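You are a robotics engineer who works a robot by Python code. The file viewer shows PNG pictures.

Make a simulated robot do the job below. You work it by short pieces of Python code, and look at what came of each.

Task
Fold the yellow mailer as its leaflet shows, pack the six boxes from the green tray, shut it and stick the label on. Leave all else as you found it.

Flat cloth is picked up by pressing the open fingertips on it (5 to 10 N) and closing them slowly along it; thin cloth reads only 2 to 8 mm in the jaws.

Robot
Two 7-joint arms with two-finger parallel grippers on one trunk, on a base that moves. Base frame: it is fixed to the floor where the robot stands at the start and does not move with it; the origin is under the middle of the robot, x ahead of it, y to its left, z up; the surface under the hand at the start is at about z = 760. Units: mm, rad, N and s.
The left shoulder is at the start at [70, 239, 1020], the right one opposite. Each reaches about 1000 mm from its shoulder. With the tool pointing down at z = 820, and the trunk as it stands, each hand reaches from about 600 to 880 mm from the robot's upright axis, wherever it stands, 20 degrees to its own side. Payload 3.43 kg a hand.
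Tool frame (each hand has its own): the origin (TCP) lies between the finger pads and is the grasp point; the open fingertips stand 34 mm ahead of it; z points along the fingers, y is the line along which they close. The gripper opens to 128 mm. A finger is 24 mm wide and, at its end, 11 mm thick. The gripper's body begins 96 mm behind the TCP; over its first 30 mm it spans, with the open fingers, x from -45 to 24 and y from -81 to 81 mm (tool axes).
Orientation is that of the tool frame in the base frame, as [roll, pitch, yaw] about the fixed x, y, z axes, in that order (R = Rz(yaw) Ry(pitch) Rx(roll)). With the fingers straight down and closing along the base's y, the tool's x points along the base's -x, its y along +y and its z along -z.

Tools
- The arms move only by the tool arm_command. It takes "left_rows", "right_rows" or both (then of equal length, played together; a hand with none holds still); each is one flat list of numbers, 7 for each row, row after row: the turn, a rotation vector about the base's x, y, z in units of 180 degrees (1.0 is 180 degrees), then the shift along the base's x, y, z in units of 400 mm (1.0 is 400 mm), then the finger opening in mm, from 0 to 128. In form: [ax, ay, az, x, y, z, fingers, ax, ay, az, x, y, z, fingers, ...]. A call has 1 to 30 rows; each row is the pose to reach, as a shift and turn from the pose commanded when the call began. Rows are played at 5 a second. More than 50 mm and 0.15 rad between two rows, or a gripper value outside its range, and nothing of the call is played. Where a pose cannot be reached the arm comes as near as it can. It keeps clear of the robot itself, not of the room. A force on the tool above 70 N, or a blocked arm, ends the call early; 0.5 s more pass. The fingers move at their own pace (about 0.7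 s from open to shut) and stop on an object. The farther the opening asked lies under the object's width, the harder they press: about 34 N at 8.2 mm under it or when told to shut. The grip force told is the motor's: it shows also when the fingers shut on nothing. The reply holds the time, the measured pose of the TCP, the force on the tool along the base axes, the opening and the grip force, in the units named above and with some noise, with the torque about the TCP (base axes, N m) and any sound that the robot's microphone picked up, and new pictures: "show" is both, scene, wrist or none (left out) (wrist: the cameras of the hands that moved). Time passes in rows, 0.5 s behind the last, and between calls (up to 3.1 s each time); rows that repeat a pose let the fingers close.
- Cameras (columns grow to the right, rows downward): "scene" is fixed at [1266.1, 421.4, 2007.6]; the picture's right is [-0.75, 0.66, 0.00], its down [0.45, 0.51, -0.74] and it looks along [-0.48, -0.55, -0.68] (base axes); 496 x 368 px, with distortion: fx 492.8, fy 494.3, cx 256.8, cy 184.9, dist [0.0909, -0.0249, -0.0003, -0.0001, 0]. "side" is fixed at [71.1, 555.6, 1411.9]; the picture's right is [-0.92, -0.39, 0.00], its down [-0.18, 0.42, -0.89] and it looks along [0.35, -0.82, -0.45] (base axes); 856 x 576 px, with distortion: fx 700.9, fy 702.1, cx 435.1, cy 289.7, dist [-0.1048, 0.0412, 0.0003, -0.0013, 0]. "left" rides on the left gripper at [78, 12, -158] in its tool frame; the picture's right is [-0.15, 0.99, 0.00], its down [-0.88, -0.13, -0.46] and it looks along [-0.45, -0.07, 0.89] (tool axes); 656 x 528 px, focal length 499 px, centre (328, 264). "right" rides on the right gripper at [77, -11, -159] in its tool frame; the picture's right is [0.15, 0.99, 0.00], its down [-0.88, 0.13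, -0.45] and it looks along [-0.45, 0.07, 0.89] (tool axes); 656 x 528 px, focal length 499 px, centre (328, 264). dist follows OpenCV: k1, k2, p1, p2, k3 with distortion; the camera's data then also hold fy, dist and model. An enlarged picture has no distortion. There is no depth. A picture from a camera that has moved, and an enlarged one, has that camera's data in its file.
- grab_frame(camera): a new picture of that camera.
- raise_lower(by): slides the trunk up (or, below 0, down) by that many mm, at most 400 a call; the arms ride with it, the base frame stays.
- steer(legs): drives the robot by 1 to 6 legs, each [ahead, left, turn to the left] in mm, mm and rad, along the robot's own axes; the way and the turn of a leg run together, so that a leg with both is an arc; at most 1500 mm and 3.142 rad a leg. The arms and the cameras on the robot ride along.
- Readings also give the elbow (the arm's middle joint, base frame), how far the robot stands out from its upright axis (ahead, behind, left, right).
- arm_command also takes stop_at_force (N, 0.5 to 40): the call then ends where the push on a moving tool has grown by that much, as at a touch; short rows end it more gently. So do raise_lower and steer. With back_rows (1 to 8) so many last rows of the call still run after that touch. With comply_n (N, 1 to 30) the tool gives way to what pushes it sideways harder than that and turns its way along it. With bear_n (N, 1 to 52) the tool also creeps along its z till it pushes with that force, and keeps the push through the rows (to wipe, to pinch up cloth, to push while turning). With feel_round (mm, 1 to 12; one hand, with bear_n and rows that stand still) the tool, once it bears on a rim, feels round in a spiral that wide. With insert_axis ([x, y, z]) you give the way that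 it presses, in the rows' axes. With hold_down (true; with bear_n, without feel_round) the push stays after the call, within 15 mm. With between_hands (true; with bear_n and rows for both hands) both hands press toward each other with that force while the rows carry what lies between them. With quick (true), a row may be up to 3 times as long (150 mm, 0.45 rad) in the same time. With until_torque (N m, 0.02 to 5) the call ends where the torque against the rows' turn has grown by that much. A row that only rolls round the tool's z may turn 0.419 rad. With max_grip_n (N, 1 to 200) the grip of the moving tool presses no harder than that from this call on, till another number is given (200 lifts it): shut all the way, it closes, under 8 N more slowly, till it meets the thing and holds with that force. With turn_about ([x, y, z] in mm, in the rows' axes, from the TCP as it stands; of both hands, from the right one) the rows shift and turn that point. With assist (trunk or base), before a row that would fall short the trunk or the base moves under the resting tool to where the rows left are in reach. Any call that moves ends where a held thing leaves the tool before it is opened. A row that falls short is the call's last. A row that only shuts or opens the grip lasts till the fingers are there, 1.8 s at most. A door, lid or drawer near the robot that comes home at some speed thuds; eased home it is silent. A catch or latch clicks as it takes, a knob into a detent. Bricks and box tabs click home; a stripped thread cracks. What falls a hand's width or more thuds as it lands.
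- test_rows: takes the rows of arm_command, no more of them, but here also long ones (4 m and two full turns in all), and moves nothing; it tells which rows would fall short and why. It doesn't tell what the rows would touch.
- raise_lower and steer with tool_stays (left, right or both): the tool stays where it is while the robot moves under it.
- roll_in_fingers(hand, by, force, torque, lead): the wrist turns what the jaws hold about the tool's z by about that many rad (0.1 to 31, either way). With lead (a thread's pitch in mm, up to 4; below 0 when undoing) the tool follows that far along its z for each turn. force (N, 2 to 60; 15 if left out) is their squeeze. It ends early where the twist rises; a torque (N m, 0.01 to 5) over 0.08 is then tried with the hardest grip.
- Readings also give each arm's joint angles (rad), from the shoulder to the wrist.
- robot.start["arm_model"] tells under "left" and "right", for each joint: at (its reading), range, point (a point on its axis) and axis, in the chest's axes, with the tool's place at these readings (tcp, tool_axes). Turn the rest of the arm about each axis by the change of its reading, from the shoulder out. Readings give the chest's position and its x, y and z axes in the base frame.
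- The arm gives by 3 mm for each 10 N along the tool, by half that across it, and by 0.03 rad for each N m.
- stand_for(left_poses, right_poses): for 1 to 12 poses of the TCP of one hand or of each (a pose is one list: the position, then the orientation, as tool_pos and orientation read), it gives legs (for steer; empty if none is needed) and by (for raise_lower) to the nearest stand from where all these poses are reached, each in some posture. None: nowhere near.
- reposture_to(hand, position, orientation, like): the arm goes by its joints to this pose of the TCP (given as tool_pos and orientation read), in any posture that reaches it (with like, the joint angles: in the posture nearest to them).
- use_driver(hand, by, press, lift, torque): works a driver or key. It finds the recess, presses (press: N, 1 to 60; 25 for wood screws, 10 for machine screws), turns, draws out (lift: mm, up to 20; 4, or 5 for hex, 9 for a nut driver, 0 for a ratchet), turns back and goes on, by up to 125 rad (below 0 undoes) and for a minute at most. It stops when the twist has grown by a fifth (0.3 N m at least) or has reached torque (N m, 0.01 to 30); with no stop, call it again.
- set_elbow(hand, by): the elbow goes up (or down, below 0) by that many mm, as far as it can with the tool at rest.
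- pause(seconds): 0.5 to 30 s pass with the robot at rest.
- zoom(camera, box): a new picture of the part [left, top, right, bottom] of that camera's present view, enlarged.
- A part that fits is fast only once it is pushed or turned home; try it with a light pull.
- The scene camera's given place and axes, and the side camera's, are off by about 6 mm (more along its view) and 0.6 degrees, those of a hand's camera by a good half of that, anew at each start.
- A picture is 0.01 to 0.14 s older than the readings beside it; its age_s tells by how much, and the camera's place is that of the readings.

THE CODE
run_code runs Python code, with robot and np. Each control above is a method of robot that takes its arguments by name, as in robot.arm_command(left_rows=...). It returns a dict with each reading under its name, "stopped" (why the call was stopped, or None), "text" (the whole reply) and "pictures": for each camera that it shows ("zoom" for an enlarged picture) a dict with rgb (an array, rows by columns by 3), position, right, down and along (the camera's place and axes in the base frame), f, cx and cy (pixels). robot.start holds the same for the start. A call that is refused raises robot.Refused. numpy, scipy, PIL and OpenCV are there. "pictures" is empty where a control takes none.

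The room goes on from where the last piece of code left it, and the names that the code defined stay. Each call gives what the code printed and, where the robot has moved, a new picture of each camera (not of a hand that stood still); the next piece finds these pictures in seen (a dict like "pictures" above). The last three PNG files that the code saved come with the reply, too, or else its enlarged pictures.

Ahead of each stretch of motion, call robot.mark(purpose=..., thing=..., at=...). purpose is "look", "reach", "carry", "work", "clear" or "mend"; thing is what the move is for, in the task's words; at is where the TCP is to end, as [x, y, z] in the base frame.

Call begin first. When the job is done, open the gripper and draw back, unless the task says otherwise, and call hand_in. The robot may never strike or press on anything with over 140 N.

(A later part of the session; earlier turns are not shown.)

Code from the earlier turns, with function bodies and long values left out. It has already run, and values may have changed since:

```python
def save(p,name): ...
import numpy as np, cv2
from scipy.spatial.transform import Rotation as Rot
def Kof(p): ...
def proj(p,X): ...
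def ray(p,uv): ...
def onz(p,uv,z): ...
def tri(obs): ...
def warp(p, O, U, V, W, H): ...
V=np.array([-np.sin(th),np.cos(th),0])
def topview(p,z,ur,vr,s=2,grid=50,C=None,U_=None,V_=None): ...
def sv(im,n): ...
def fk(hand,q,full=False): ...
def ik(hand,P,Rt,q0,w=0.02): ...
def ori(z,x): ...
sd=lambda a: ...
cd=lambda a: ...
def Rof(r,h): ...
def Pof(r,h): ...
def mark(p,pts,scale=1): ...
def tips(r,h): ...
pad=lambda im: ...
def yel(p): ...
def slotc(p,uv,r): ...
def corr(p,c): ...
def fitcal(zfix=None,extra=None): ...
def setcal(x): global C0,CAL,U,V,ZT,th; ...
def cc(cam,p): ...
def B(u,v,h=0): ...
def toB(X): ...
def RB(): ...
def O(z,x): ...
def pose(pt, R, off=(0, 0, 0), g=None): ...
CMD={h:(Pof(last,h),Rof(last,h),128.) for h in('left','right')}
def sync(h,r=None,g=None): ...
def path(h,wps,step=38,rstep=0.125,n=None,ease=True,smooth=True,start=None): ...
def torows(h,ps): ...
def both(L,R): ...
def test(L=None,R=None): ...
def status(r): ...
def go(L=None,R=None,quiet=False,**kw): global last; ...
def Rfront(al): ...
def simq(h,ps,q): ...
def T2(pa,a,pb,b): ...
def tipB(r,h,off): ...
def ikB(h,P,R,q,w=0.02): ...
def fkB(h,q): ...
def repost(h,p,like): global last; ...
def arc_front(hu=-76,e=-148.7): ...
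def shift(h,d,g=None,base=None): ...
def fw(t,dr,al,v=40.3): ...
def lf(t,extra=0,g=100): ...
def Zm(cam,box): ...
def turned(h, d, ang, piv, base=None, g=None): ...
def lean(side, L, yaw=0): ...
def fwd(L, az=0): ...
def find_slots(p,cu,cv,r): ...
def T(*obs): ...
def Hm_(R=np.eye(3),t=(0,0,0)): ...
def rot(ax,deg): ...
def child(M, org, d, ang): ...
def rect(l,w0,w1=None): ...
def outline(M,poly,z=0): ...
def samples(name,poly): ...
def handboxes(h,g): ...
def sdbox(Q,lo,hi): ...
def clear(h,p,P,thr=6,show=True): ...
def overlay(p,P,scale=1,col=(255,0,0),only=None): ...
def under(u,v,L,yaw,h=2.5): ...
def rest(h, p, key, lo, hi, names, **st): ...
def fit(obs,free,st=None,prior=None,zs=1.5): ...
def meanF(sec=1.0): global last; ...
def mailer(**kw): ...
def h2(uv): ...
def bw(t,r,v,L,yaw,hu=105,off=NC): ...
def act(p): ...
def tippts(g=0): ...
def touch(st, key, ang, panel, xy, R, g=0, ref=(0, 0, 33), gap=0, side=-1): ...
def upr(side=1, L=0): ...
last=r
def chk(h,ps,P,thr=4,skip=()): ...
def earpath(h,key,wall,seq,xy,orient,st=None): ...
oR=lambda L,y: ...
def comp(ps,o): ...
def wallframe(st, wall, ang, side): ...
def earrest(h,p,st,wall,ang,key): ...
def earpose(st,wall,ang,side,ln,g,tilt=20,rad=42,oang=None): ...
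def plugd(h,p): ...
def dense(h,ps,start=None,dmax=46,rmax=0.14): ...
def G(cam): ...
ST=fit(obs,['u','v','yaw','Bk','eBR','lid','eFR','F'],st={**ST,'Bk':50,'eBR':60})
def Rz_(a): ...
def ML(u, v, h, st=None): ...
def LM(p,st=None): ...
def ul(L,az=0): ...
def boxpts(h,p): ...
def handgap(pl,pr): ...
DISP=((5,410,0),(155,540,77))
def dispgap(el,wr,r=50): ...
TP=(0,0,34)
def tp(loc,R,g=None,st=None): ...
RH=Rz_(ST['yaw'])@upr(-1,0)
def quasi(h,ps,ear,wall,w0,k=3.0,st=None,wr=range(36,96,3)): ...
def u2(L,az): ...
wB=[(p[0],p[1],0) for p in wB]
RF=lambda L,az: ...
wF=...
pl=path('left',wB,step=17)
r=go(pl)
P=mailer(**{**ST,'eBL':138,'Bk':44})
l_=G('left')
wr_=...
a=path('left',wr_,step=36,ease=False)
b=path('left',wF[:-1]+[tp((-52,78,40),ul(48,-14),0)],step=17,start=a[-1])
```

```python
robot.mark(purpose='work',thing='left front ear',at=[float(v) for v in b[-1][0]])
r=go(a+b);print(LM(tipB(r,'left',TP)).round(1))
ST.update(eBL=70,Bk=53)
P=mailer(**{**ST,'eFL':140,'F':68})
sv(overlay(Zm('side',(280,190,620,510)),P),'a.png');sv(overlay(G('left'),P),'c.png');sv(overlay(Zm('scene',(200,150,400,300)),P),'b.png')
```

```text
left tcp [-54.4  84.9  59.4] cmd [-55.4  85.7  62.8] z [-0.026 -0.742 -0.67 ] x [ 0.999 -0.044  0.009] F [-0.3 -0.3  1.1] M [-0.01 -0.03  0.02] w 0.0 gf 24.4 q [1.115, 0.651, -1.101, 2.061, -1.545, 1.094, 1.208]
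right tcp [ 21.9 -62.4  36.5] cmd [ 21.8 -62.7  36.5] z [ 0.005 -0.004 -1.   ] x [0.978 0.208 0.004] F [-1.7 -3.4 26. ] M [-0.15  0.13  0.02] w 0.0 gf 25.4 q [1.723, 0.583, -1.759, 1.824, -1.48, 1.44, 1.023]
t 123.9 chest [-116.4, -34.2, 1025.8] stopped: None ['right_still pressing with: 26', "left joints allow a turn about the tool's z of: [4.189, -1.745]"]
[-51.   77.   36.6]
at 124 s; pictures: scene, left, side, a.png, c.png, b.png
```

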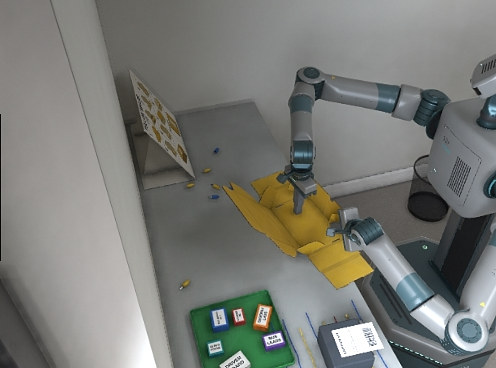

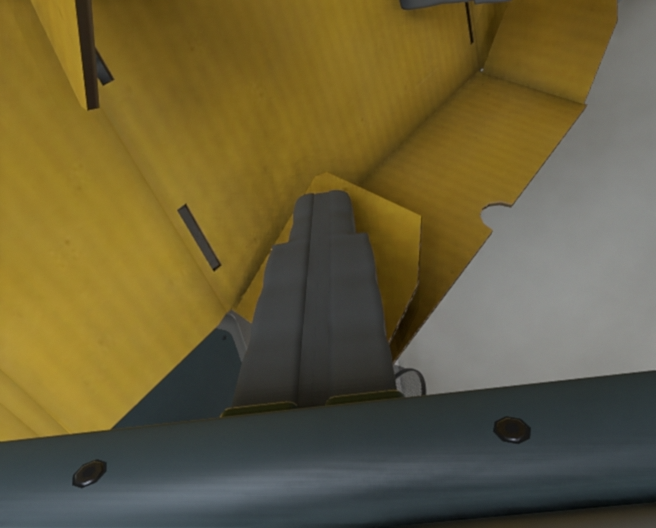

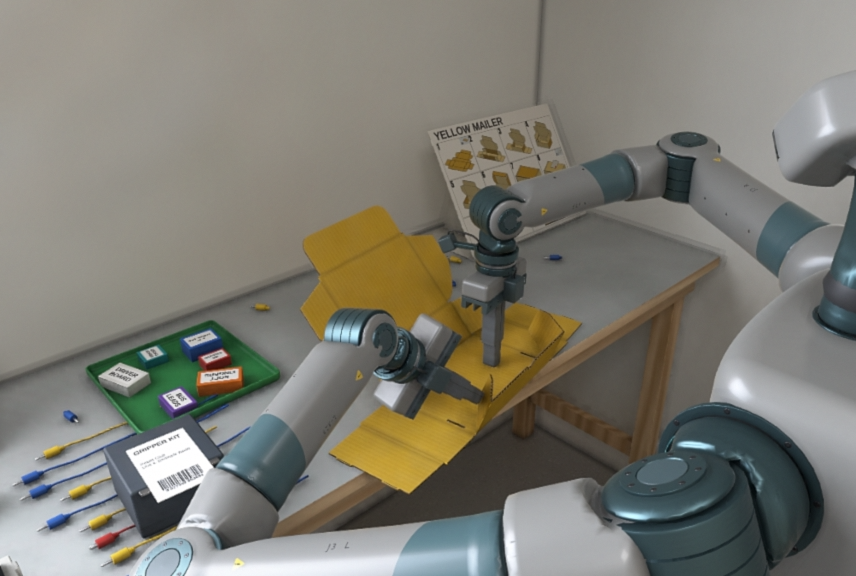

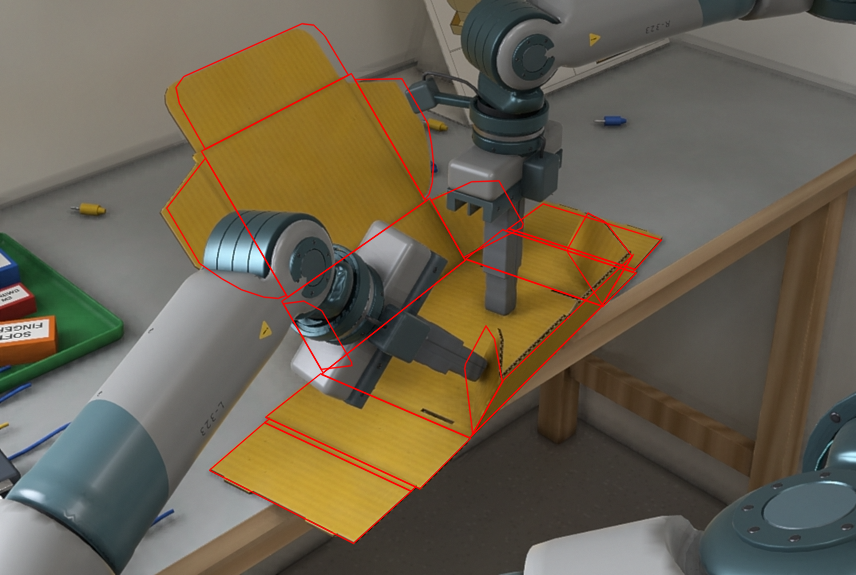

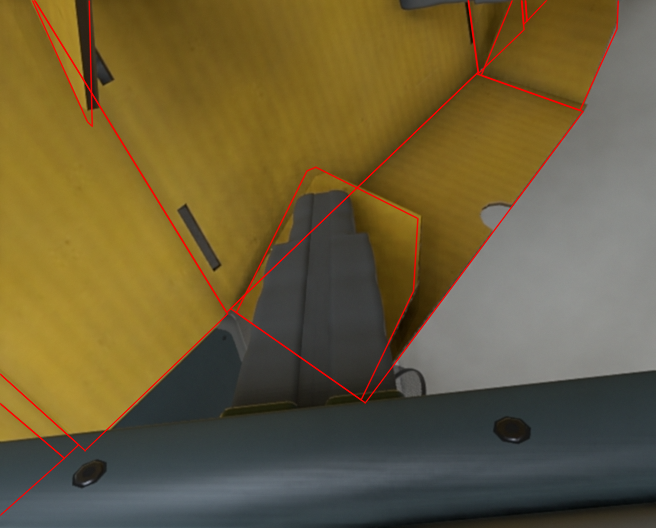

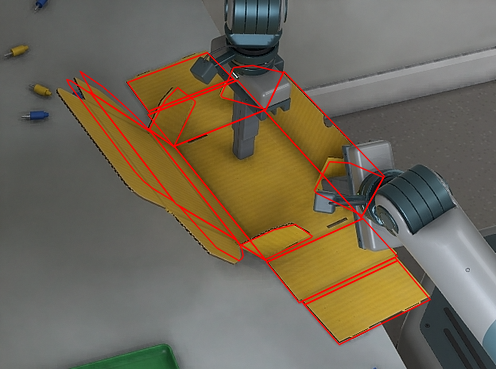

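```python
ST.update(eFL=71,eBL=70,Bk=51)
def sidepose(sg,phi,eps,g,uu=-50,az=0,d=25,gap=0,st=None,pitch=0):
    # outer finger's pad carries the side panel (at angle phi); eps = elevation of the fingers
    st=st or ST
    R=Rz_(st['yaw']+sg*az)@Rot.from_rotvec(V*np.radians(-pitch)).as_matrix()@upr(sg,90-eps)
    e=np.array([cd(phi),sd(phi)]);n=np.array([sd(phi),-cd(phi)])
    if eps>=phi: r_,dd=152,d
    else: r_,dd=152-d,0
    q=np.array([120.5,1.5])+e*r_+n*(1.5+gap)
    return pose(ML(uu,sg*q[0],q[1],st),R,(0,-sg*g/2,34-dd),g)
def lowtip(sg,loc,eps,g,az=0,st=None):
    st=st or ST
    return pose(ML(*loc,st=st),Rz_(st['yaw']+sg*az)@upr(sg,90-eps),(0,-sg*g/2,34),g)
wa=[tp((-36,108,58),ul(48,-12),0),tp((-22,165,72),ul(52,-6),6),lowtip(1,(-42,268,38),33,36,2),lowtip(1,(-50,296,4),30,40,4),lowtip(1,(-50,280,-12),30,40,4),sidepose(1,0,30,40,az=4,gap=7)]
a=path('left',wa,step=30)
print(len(a),chk('left',a,mailer(**ST),6))
for o in simq('left',a,last['left_joint angles'])[::2]: print(o,dispgap(o[2],o[3]))
def dispbox(h,p): return round(float(sdbox(boxpts(h,p),*DISP).min()))
print([dispbox('left',p) for p in a])
sq=[(0,30,40,4),(10,35,38,4),(22,42,36,3),(35,49,34,2),(48,56,32,1),(62,64,30,0),(75,72,28,0),(87,80,26,0),(97,86,24,0)]
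wl=[sidepose(1,ph,e,g,az=az) for ph,e,g,az in sq]
for (ph,e,g,az),p in zip(sq,wl): print(ph,toB(p[0]).round(),clear('left',p,mailer(**{**ST,'oL':ph,'eFL':90,'eBL':90}),6),handgap(p,CMD['right']))
b=path('left',wl,step=22,start=a[-1]);print(len(b))
for o in simq('left',a+b,last['left_joint angles'])[len(a)::3]: print(o)
t=test(a+b[:30-len(a)])
```

```text
13 [(0, [('eFL', 'f-', 3.6), ('eFL', 'F+', 5.5), ('eFL', 'F-', -7.3)]), (1, [('eFL', 'f+', 1.2), ('eFL', 'f-', -7.2), ('eFL', 'F-', 4.6)]), (2, [('eFL', 'f+', -4.0), ('eFL', 'f-', -6.9)])]
(array([ 1.13,  0.67, -1.09,  2.06, -1.51,  1.11,  1.21]), np.float64(0.0), array([-176.,  569.,  128.]), array([-47., 273., 229.])) 103
(array([ 1.11,  0.79, -1.03,  2.08, -1.45,  1.08,  1.19]), np.float64(0.0), array([-205.,  608.,  138.]), array([-51., 325., 241.])) 118
(array([ 1.04,  0.93, -0.97,  2.15, -1.41,  1.  ,  1.17]), np.float64(0.0), array([-254.,  652.,  142.]), array([-77., 379., 235.])) 129
(array([ 0.93,  1.1 , -0.93,  2.23, -1.37,  0.89,  1.1 ]), np.float64(0.0), array([-315.,  693.,  151.]), array([-113.,  430.,  217.])) 133
(array([ 0.79,  1.25, -0.91,  2.26, -1.29,  0.74,  0.96]), np.float64(0.0), array([-375.,  721.,  168.]), array([-146.,  473.,  187.])) 137
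(array([ 0.69,  1.26, -0.94,  2.25, -1.31,  0.63,  0.87]), np.float64(0.0), array([-387.,  722.,  156.]), array([-156.,  475.,  141.])) 123
(array([ 0.72,  1.17, -0.98,  2.26, -1.45,  0.63,  1.01]), np.float64(0.0), array([-363.,  708.,  135.]), array([-149.,  446.,  133.])) 114
[159, 143, 121, 102, 89, 84, 87, 74, 64, 53, 43, 37, 34]
0 [-93. 249.  22.] [('iL', 'f-', 0.1)] 226.0
10 [-93. 246.  47.] [('iL', 'f-', 0.0)] 214.0
22 [-91. 236.  76.] [('iL', 'f-', 0.0)] 197.0
35 [-87. 218. 105.] [('iL', 'f-', 0.1)] 176.0
48 [-82. 195. 130.] [('iL', 'f-', 0.1)] 152.0
62 [-76. 164. 150.] [('iL', 'f-', 0.1)] 122.0
75 [-70. 133. 160.] [('iL', 'f-', 0.2)] 95.0
87 [-63. 104. 164.] [('iL', 'f-', 0.3)] 69.0
97 [-58.  79. 162.] [('iL', 'f-', 0.3)] 35.0
15
(array([ 0.75,  1.18, -0.97,  2.27, -1.46,  0.66,  1.05]), np.float64(0.0), array([-360.,  708.,  140.]), array([-148.,  444.,  147.]))
(array([ 1.02,  1.07, -0.98,  2.32, -1.54,  1.  ,  1.37]), np.float64(0.0), array([-299.,  687.,  162.]), array([-134.,  402.,  239.]))
(array([ 1.28,  0.88, -1.04,  2.28, -1.52,  1.3 ,  1.58]), np.float64(0.0), array([-215.,  637.,  197.]), array([-115.,  336.,  315.]))
(array([ 1.5 ,  0.66, -1.17,  2.16, -1.47,  1.49,  1.71]), np.float64(0.0), array([-144.,  562.,  255.]), array([-93., 248., 370.]))
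(array([ 1.71,  0.42, -1.37,  1.97, -1.39,  1.59,  1.78]), np.float64(0.0), array([-101.,  470.,  327.]), array([-71., 141., 397.]))
every row is in reach
at 124 s; pictures: scene, side
```

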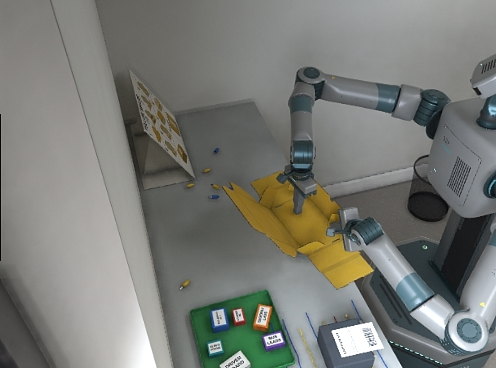

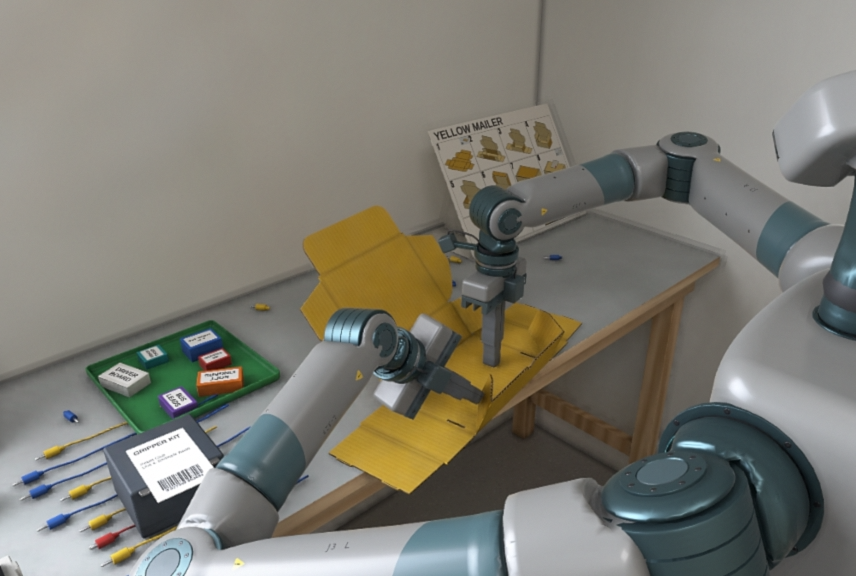

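```python
sync('left');a=path('left',wa,step=30)
robot.mark(purpose='reach',thing='left side wall',at=[float(v) for v in a[-1][0]])
r=go(a);print(LM(tipB(r,'left',(0,-20,34))).round(1))
P=mailer(**ST)
sv(overlay(Zm('side',(280,190,620,510)),P),'a.png');sv(overlay(G('left'),P),'c.png');sv(overlay(Zm('scene',(200,150,400,300)),P),'b.png')
```

```text
left tcp [-96.1 250.8  15.8] cmd [-93.4 249.2  14.8] z [ 0.236 -0.836 -0.495] x [ 0.962  0.273 -0.003] F [ 0.8 -0.8 -0.1] M [-0.01 -0.    0.01] w 39.3 gf 0.0 q [0.707, 1.185, -0.955, 2.265, -1.435, 0.63, 1.004]
right tcp [ 21.9 -62.2  36.5] cmd [ 21.8 -62.7  36.5] z [ 0.005 -0.005 -1.   ] x [0.978 0.208 0.004] F [-3.3 -5.2 25.4] M [-0.2   0.19  0.  ] w 0.0 gf 26.0 q [1.724, 0.583, -1.758, 1.822, -1.478, 1.442, 1.021]
t 127.4 chest [-117.7, -33.2, 1022.0] stopped: None ['right_still pressing with: 26', "left joints allow a turn about the tool's z of: [4.014, -1.92]"]
[-50.8 252.9 -18.4]
at 127 s; pictures: scene, left, side, a.png, c.png, b.png
```

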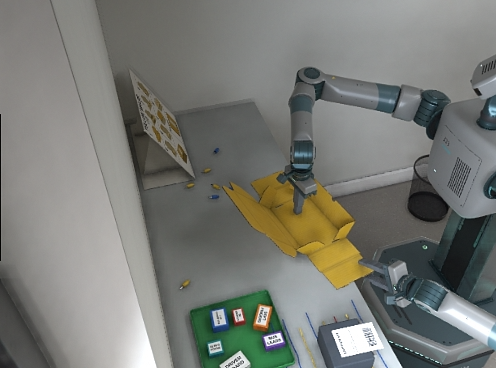

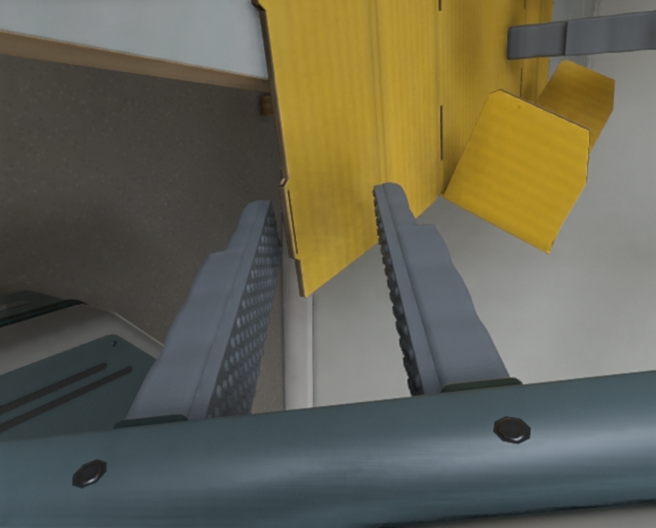

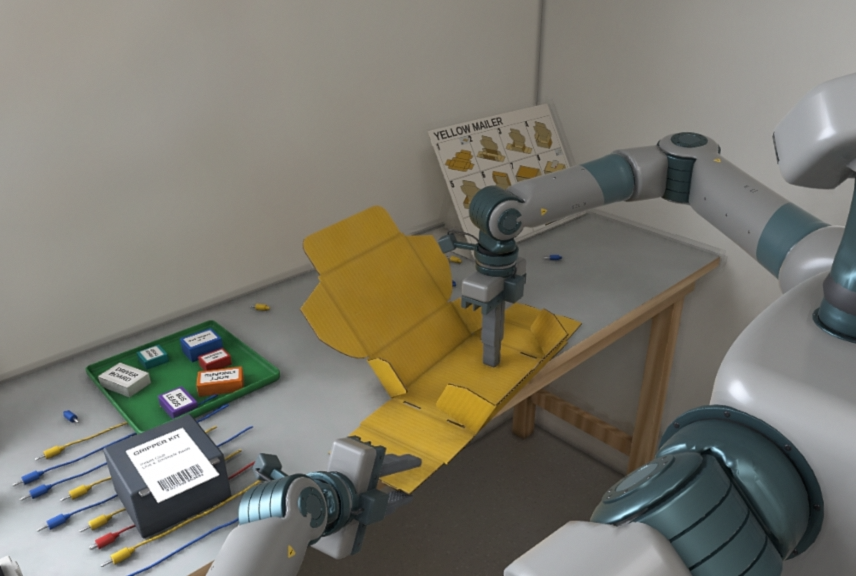

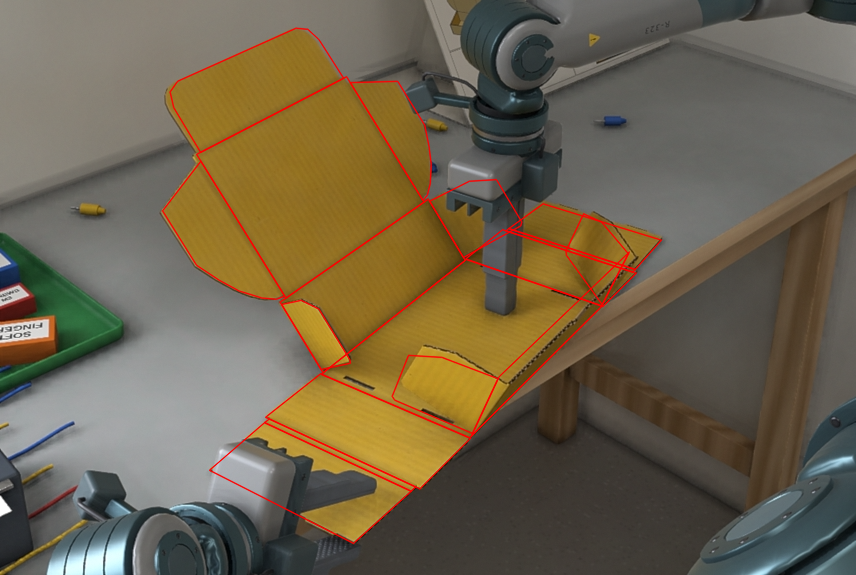

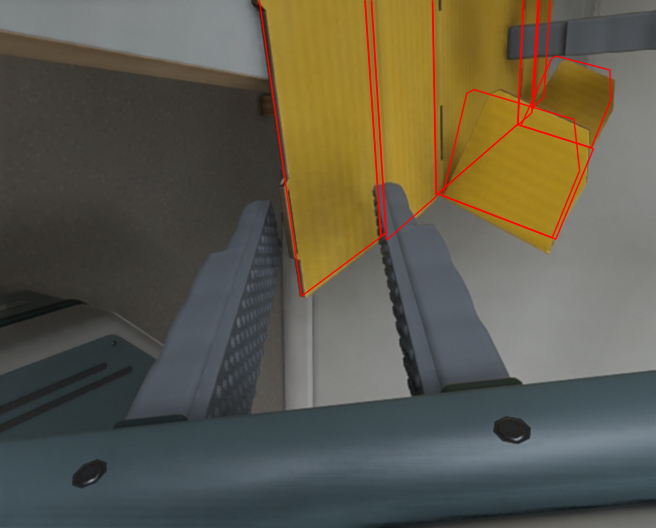

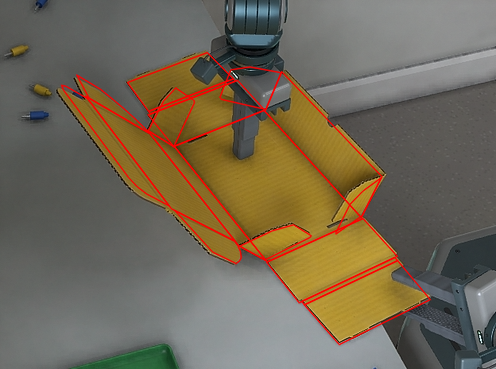

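```python
l_=G('left');za=Zm('side',(280,190,620,510))
st1=fit([(l_,'eFL',(72,56),(589,129),0),(l_,'eFL',(0,70.5),(548,252),0),(l_,'eFL',(47,68),(587,180),0),(l_,'eFL',(71,4.5),(496,91),0),(za,'eFL',(72,56),(425,346),0),(za,'eFL',(47,68),(460,351),0),(za,'eFL',(0,70.5),(508,383),0)],['F','eFL'],ST)
ST.update(st1);P=mailer(**ST)
sv(overlay(za,P),'a.png');sv(overlay(l_,P),'c.png')
```

```text
{'F': 63.9, 'eFL': 82.0} res [1.1 2.7 1.6 2.1 2.7 2.9 2.3]
at 127 s; pictures: a.png, c.png
```

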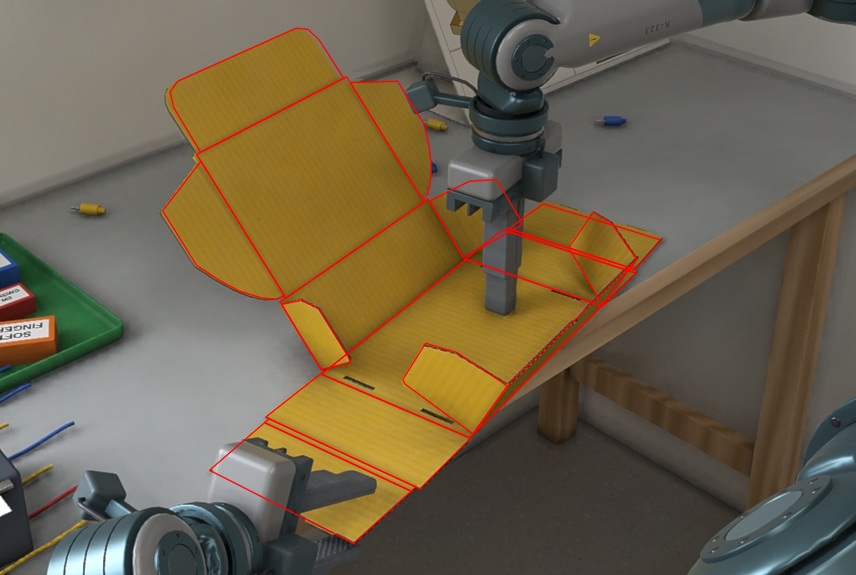

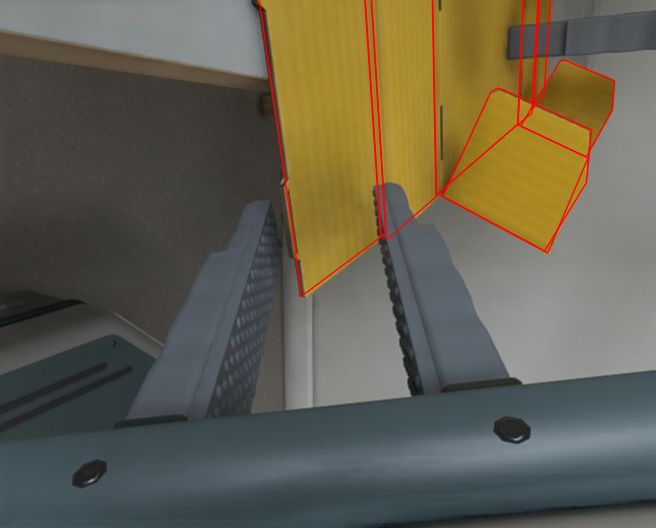

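```python
sync('left');b=path('left',wl,step=22)
robot.mark(purpose='work',thing='left side wall',at=[float(v) for v in b[-1][0]])
r=go(b);print(LM(tipB(r,'left',(0,-12,34))).round(1))
P=mailer(**{**ST,'oL':97,'eFL':95,'eBL':95})
sv(overlay(Zm('side',(280,190,620,510)),P),'a.png');sv(overlay(G('left'),P),'c.png');sv(overlay(Zm('scene',(200,150,400,300)),P),'b.png')
```

```text
left tcp [-54.9  75.1 163.3] cmd [-58.3  79.4 162.5] z [ 0.018 -0.061 -0.998] x [0.979 0.205 0.005] F [-0.9  0.4 -0.6] M [ 0.03  0.01 -0.03] w 24.8 gf 0.5 q [1.7, 0.302, -1.347, 1.868, -1.393, 1.721, 1.794]
right tcp [ 22.  -62.3  36.5] cmd [ 21.8 -62.7  36.5] z [ 0.004 -0.002 -1.   ] x [0.978 0.208 0.004] F [-2.9 -3.2 25.6] M [-0.14  0.14  0.03] w 0.0 gf 25.2 q [1.726, 0.583, -1.756, 1.826, -1.475, 1.442, 1.023]
t 131.0 chest [-117.2, -34.2, 1020.7] stopped: None ['right_still pressing with: 26', "left joints allow a turn about the tool's z of: [4.712, -1.222]"]
[-47.4 101.9 128.6]
at 131 s; pictures: scene, left, side, a.png, c.png, b.png
```

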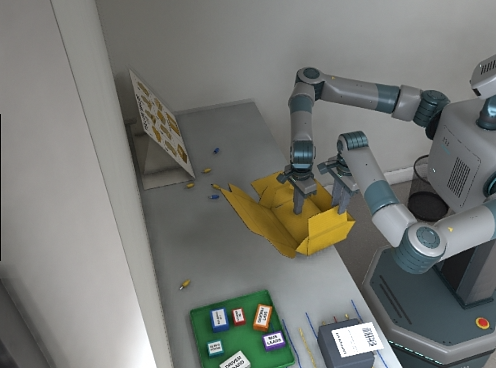

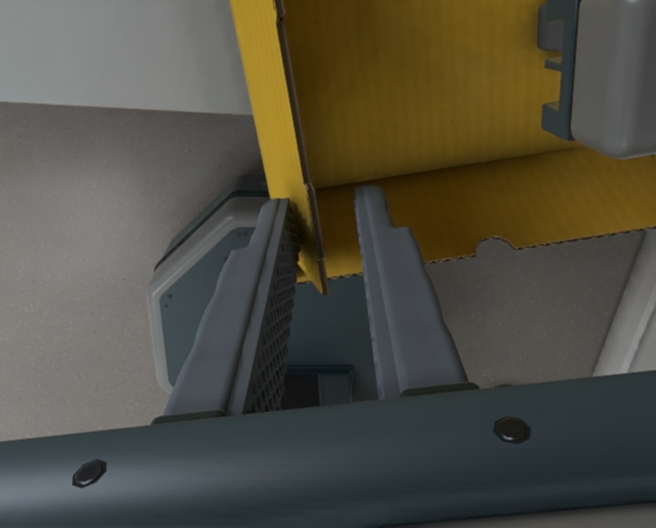

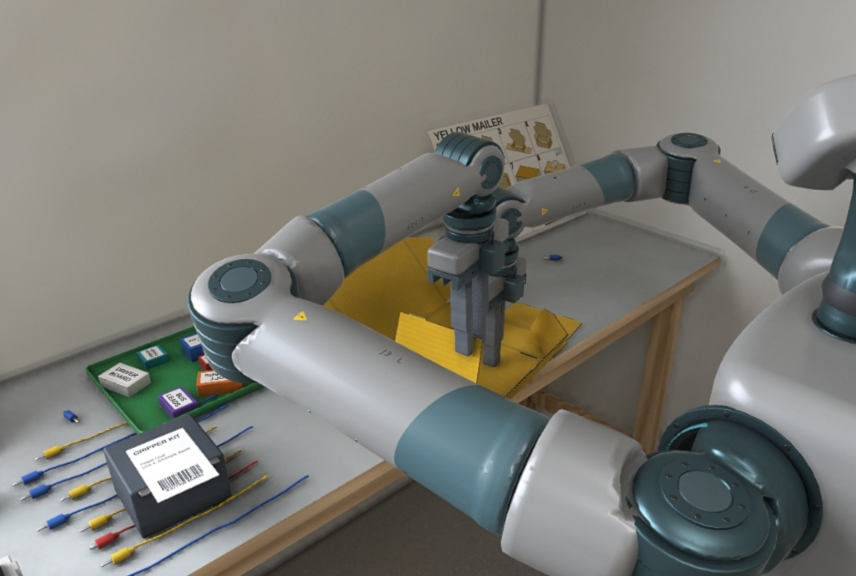

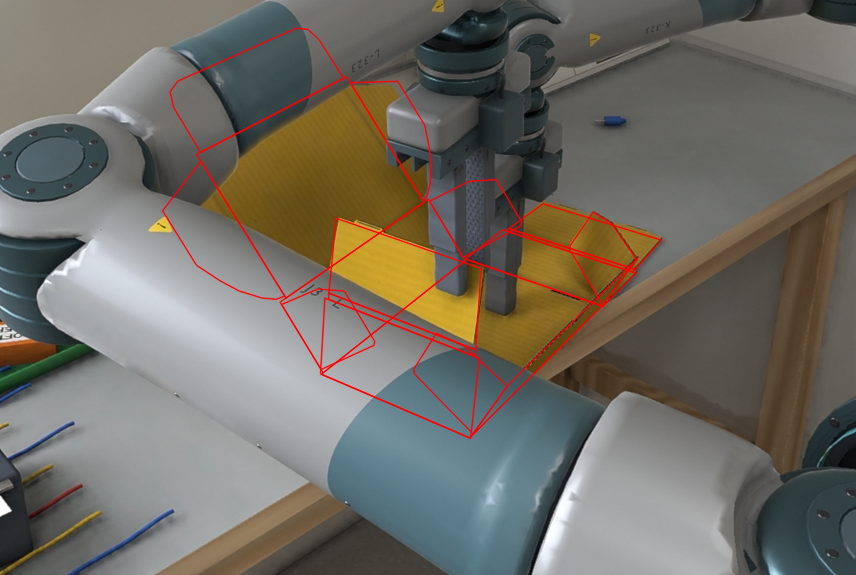

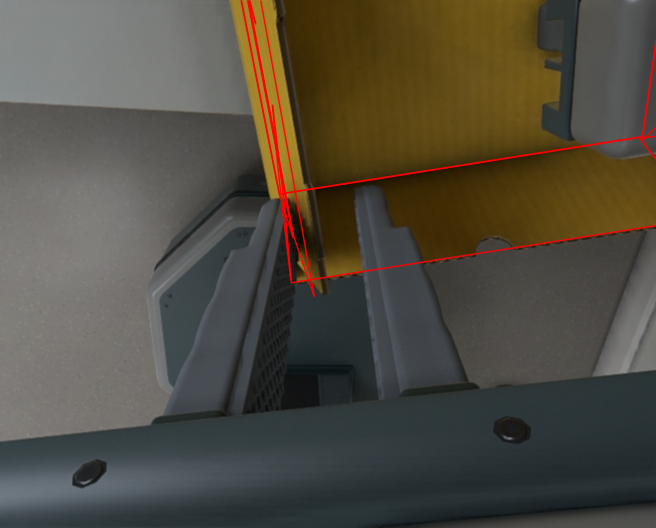

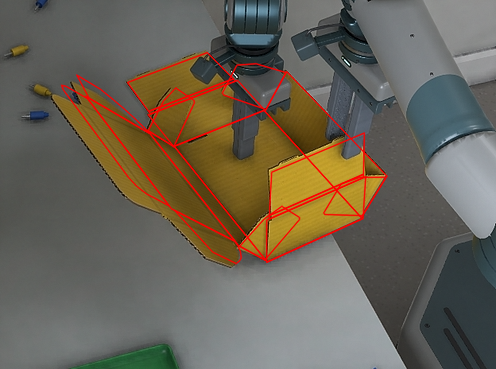

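```python
sync('left')
pl=path('left',[sidepose(1,91,86,10),sidepose(1,85,85,3)],n=3);pl=[(p[0],p[1],g) for p,g in zip(pl,(12,0,0))]
pl+=[pl[-1]]
robot.mark(purpose='work',thing='left side wall (pinch)',at=[float(v) for v in pl[-1][0]])
r=go(pl,max_grip_n=16);print(LM(tipB(r,'left',TP)).round(1))
ST.update(oL=85,eFL=90,eBL=88,Bk=46)
P=mailer(**ST)
sv(overlay(Zm('side',(280,190,620,510)),P),'a.png');sv(overlay(G('left'),P),'c.png');sv(overlay(Zm('scene',(200,150,400,300)),P),'b.png')
```

```text
left tcp [-67.  118.4 161.5] cmd [-66.  116.2 161.9] z [ 0.016 -0.086 -0.996] x [ 0.979  0.202 -0.002] F [-0.4  0.7  1.3] M [ 0.04 -0.01 -0.02] w 2.4 gf 20.5 q [1.682, 0.414, -1.321, 1.972, -1.375, 1.71, 1.791]
right tcp [ 22.  -62.3  36.5] cmd [ 21.8 -62.7  36.5] z [ 0.004 -0.002 -1.   ] x [0.978 0.208 0.004] F [-2.6 -2.8 26. ] M [-0.12  0.17 -0.03] w 0.0 gf 25.3 q [1.726, 0.583, -1.756, 1.826, -1.475, 1.442, 1.023]
t 132.3 chest [-117.2, -34.1, 1020.8] stopped: None ['right_still pressing with: 26', "left joints allow a turn about the tool's z of: [4.712, -1.222]"]
[-50.6 133.9 127.6]
at 132 s; pictures: scene, left, side, a.png, c.png, b.png
```

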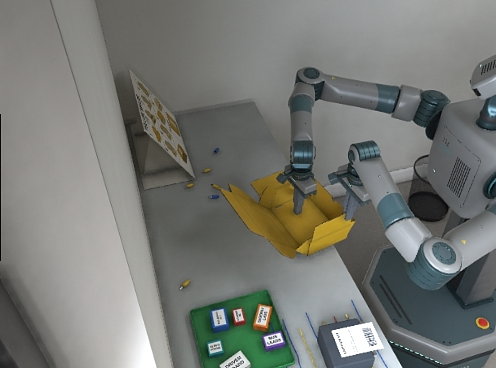

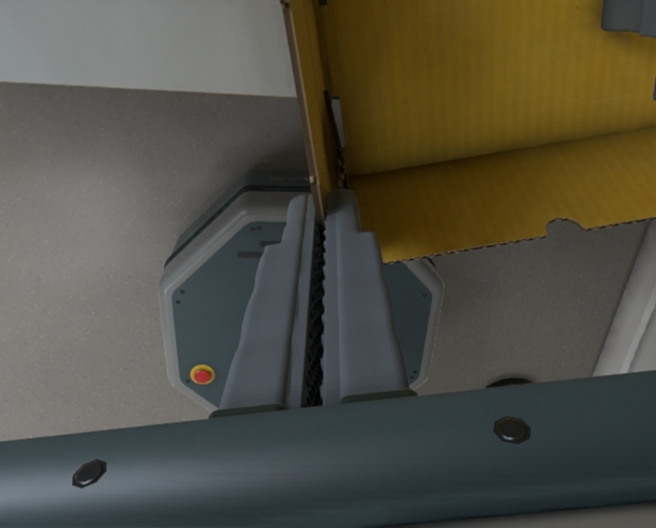

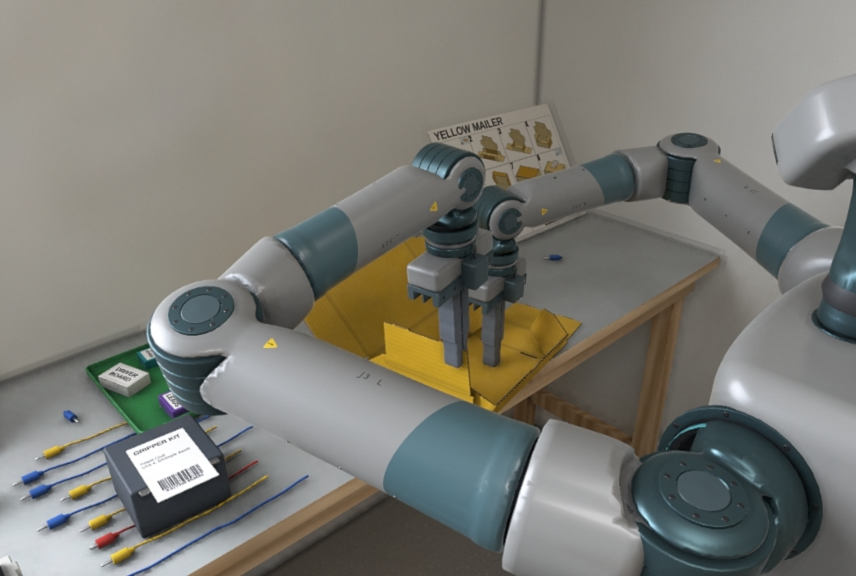

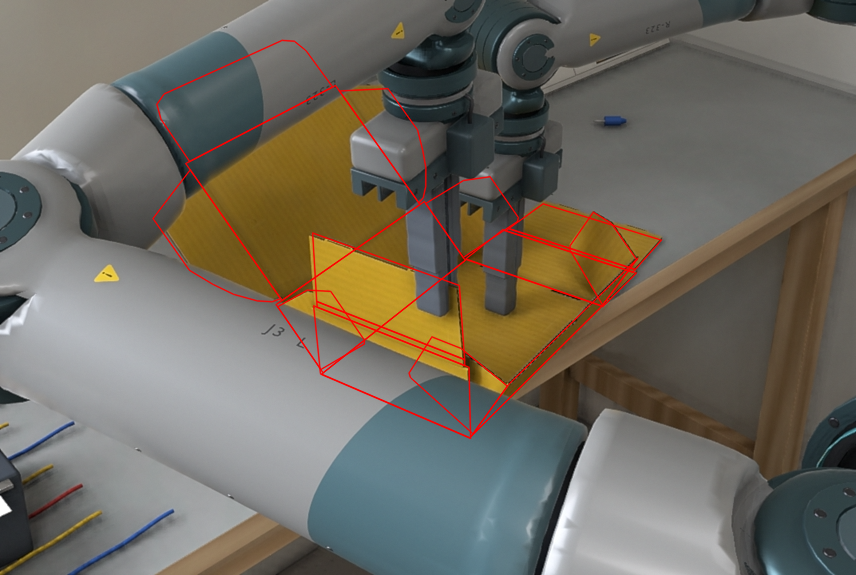

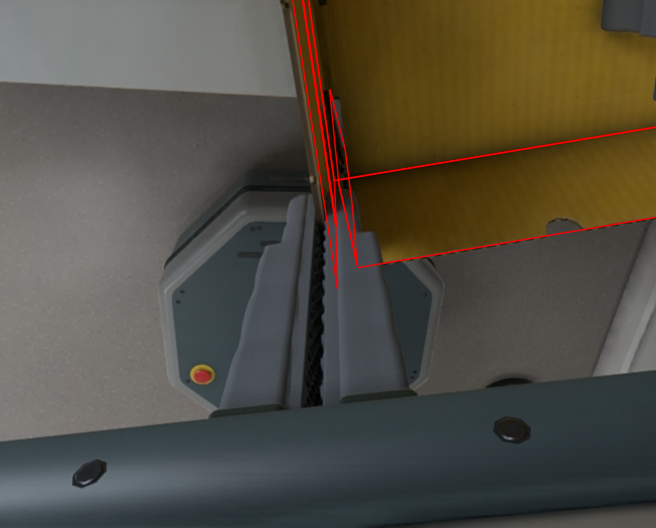

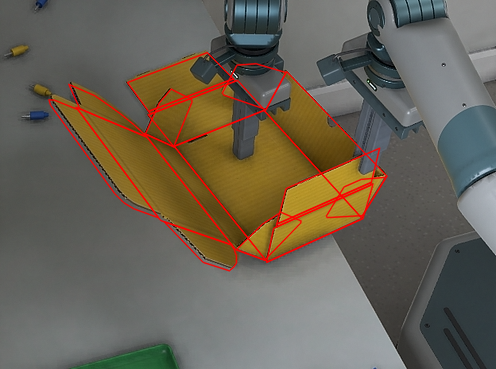

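```python
ST.update(Bk=44)
S2={**ST,'u':12.0,'v':8.0,'yaw':-7.0}
def carry(h,s0,s1,t,dh=0,base=None):
    return turned(h,((s1['u']-s0['u'])*t,(s1['v']-s0['v'])*t,dh),(s1['yaw']-s0['yaw'])*t,(s0['u'],s0['v'],0),base=base)
def stl(s0,s1,t): return {**s0,**{k:s0[k]+(s1[k]-s0[k])*t for k in('u','v','yaw')}}
wr=[tp((0,-60,60),RH,0),tp((-2,-90,122),Rz_(10)@upr(-1,10),4),tp((-30,-190,135),Rz_(0)@upr(-1,30),20),lowtip(-1,(-50,-292,70),38,40,3,S2),lowtip(-1,(-50,-303,30),31,40,4,S2)]
pr=path('right',wr,step=38);n=len(pr)
ts=np.clip((np.arange(1,n+1)-3)/(n-5),0,1);ts=ts*ts*(3-2*ts)
pl=[carry('left',ST,S2,t,dh=0.5*(t>0)) for t in ts]
for i,(a_,b_,t) in enumerate(zip(pl,pr,ts)):
    P=mailer(**stl(ST,S2,t));print(i,round(t,2),handgap(a_,b_),clear('right',shift('right',(0,0,-10),base=b_),P,10) if i>0 else '')
t=test(pl,pr)
```

```text
0 0.0 72.0 
1 0.0 58.0 []
2 0.0 60.0 []
3 0.03 87.0 []
4 0.13 123.0 []
5 0.26 172.0 []
6 0.42 223.0 []
7 0.58 262.0 []
8 0.74 291.0 []
9 0.87 315.0 []
10 0.97 339.0 []
11 1.0 359.0 []
12 1.0 377.0 []
13 1.0 388.0 []
every row is in reach
at 132 s; pictures: scene, side
```

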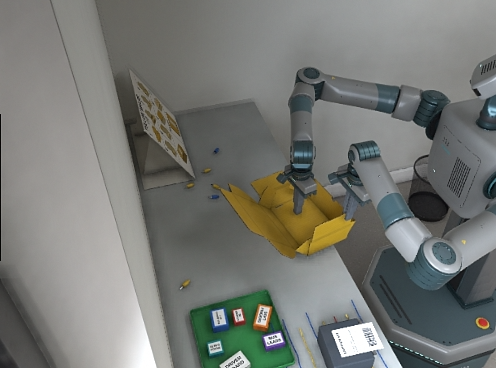

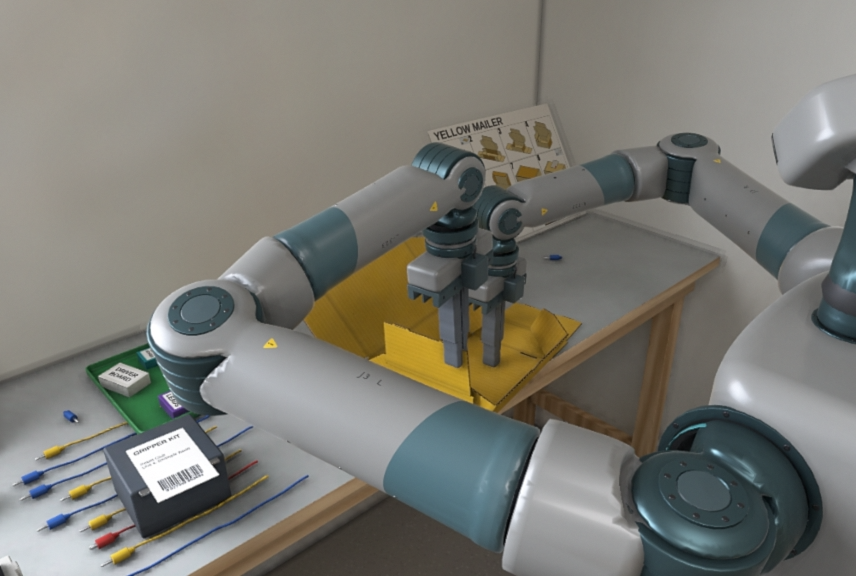

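```python
robot.mark(purpose='carry',thing='yellow mailer (turn so the right side wall overhangs)',at=[float(v) for v in pl[-1][0]])
r=go(pl,pr);ST.update(S2)
print(LM(tipB(r,'left',TP)).round(1),LM(tipB(r,'right',(0,20,34))).round(1))
P=mailer(**ST)
za=Zm('side',(280,190,620,510));r_=G('right');zc=Zm('scene',(200,150,400,300));l_=G('left')
sv(overlay(za,P),'a.png');sv(np.hstack([overlay(l_,P),overlay(r_,P)]),'c.png');sv(overlay(zc,P,2),'b.png')
```

```text
left tcp [-21.4 149.6 160.5] cmd [-21.2 147.6 162.4] z [-0.017 -0.094 -0.995] x [ 0.993 -0.118 -0.006] F [ 0.4 -0.6 -0.8] M [-0.05 -0.02  0.05] w 2.4 gf 17.3 q [1.662, 0.469, -1.323, 1.854, -1.381, 1.731, 1.292]
right tcp [ -79.2 -305.4   52.9] cmd [ -78.1 -305.1   64.7] z [ 0.162  0.842 -0.514] x [ 0.982 -0.191 -0.004] F [-0.2  0.4 -0.7] M [0.04 0.01 0.  ] w 40.2 gf 0.0 q [1.323, 1.52, -1.548, 1.857, -0.586, 0.997, 0.096]
t 136.5 chest [-116.2, -36.0, 1024.3] stopped: None ["left joints allow a turn about the tool's z of: [4.189, -1.745]", "right joints allow a turn about the tool's z of: [2.793, -2.967]"]
[-50.6 133.3 126.7] [ -51.1 -303.4   18.3]
at 137 s; pictures: scene, right, left, side, a.png, c.png, b.png
```

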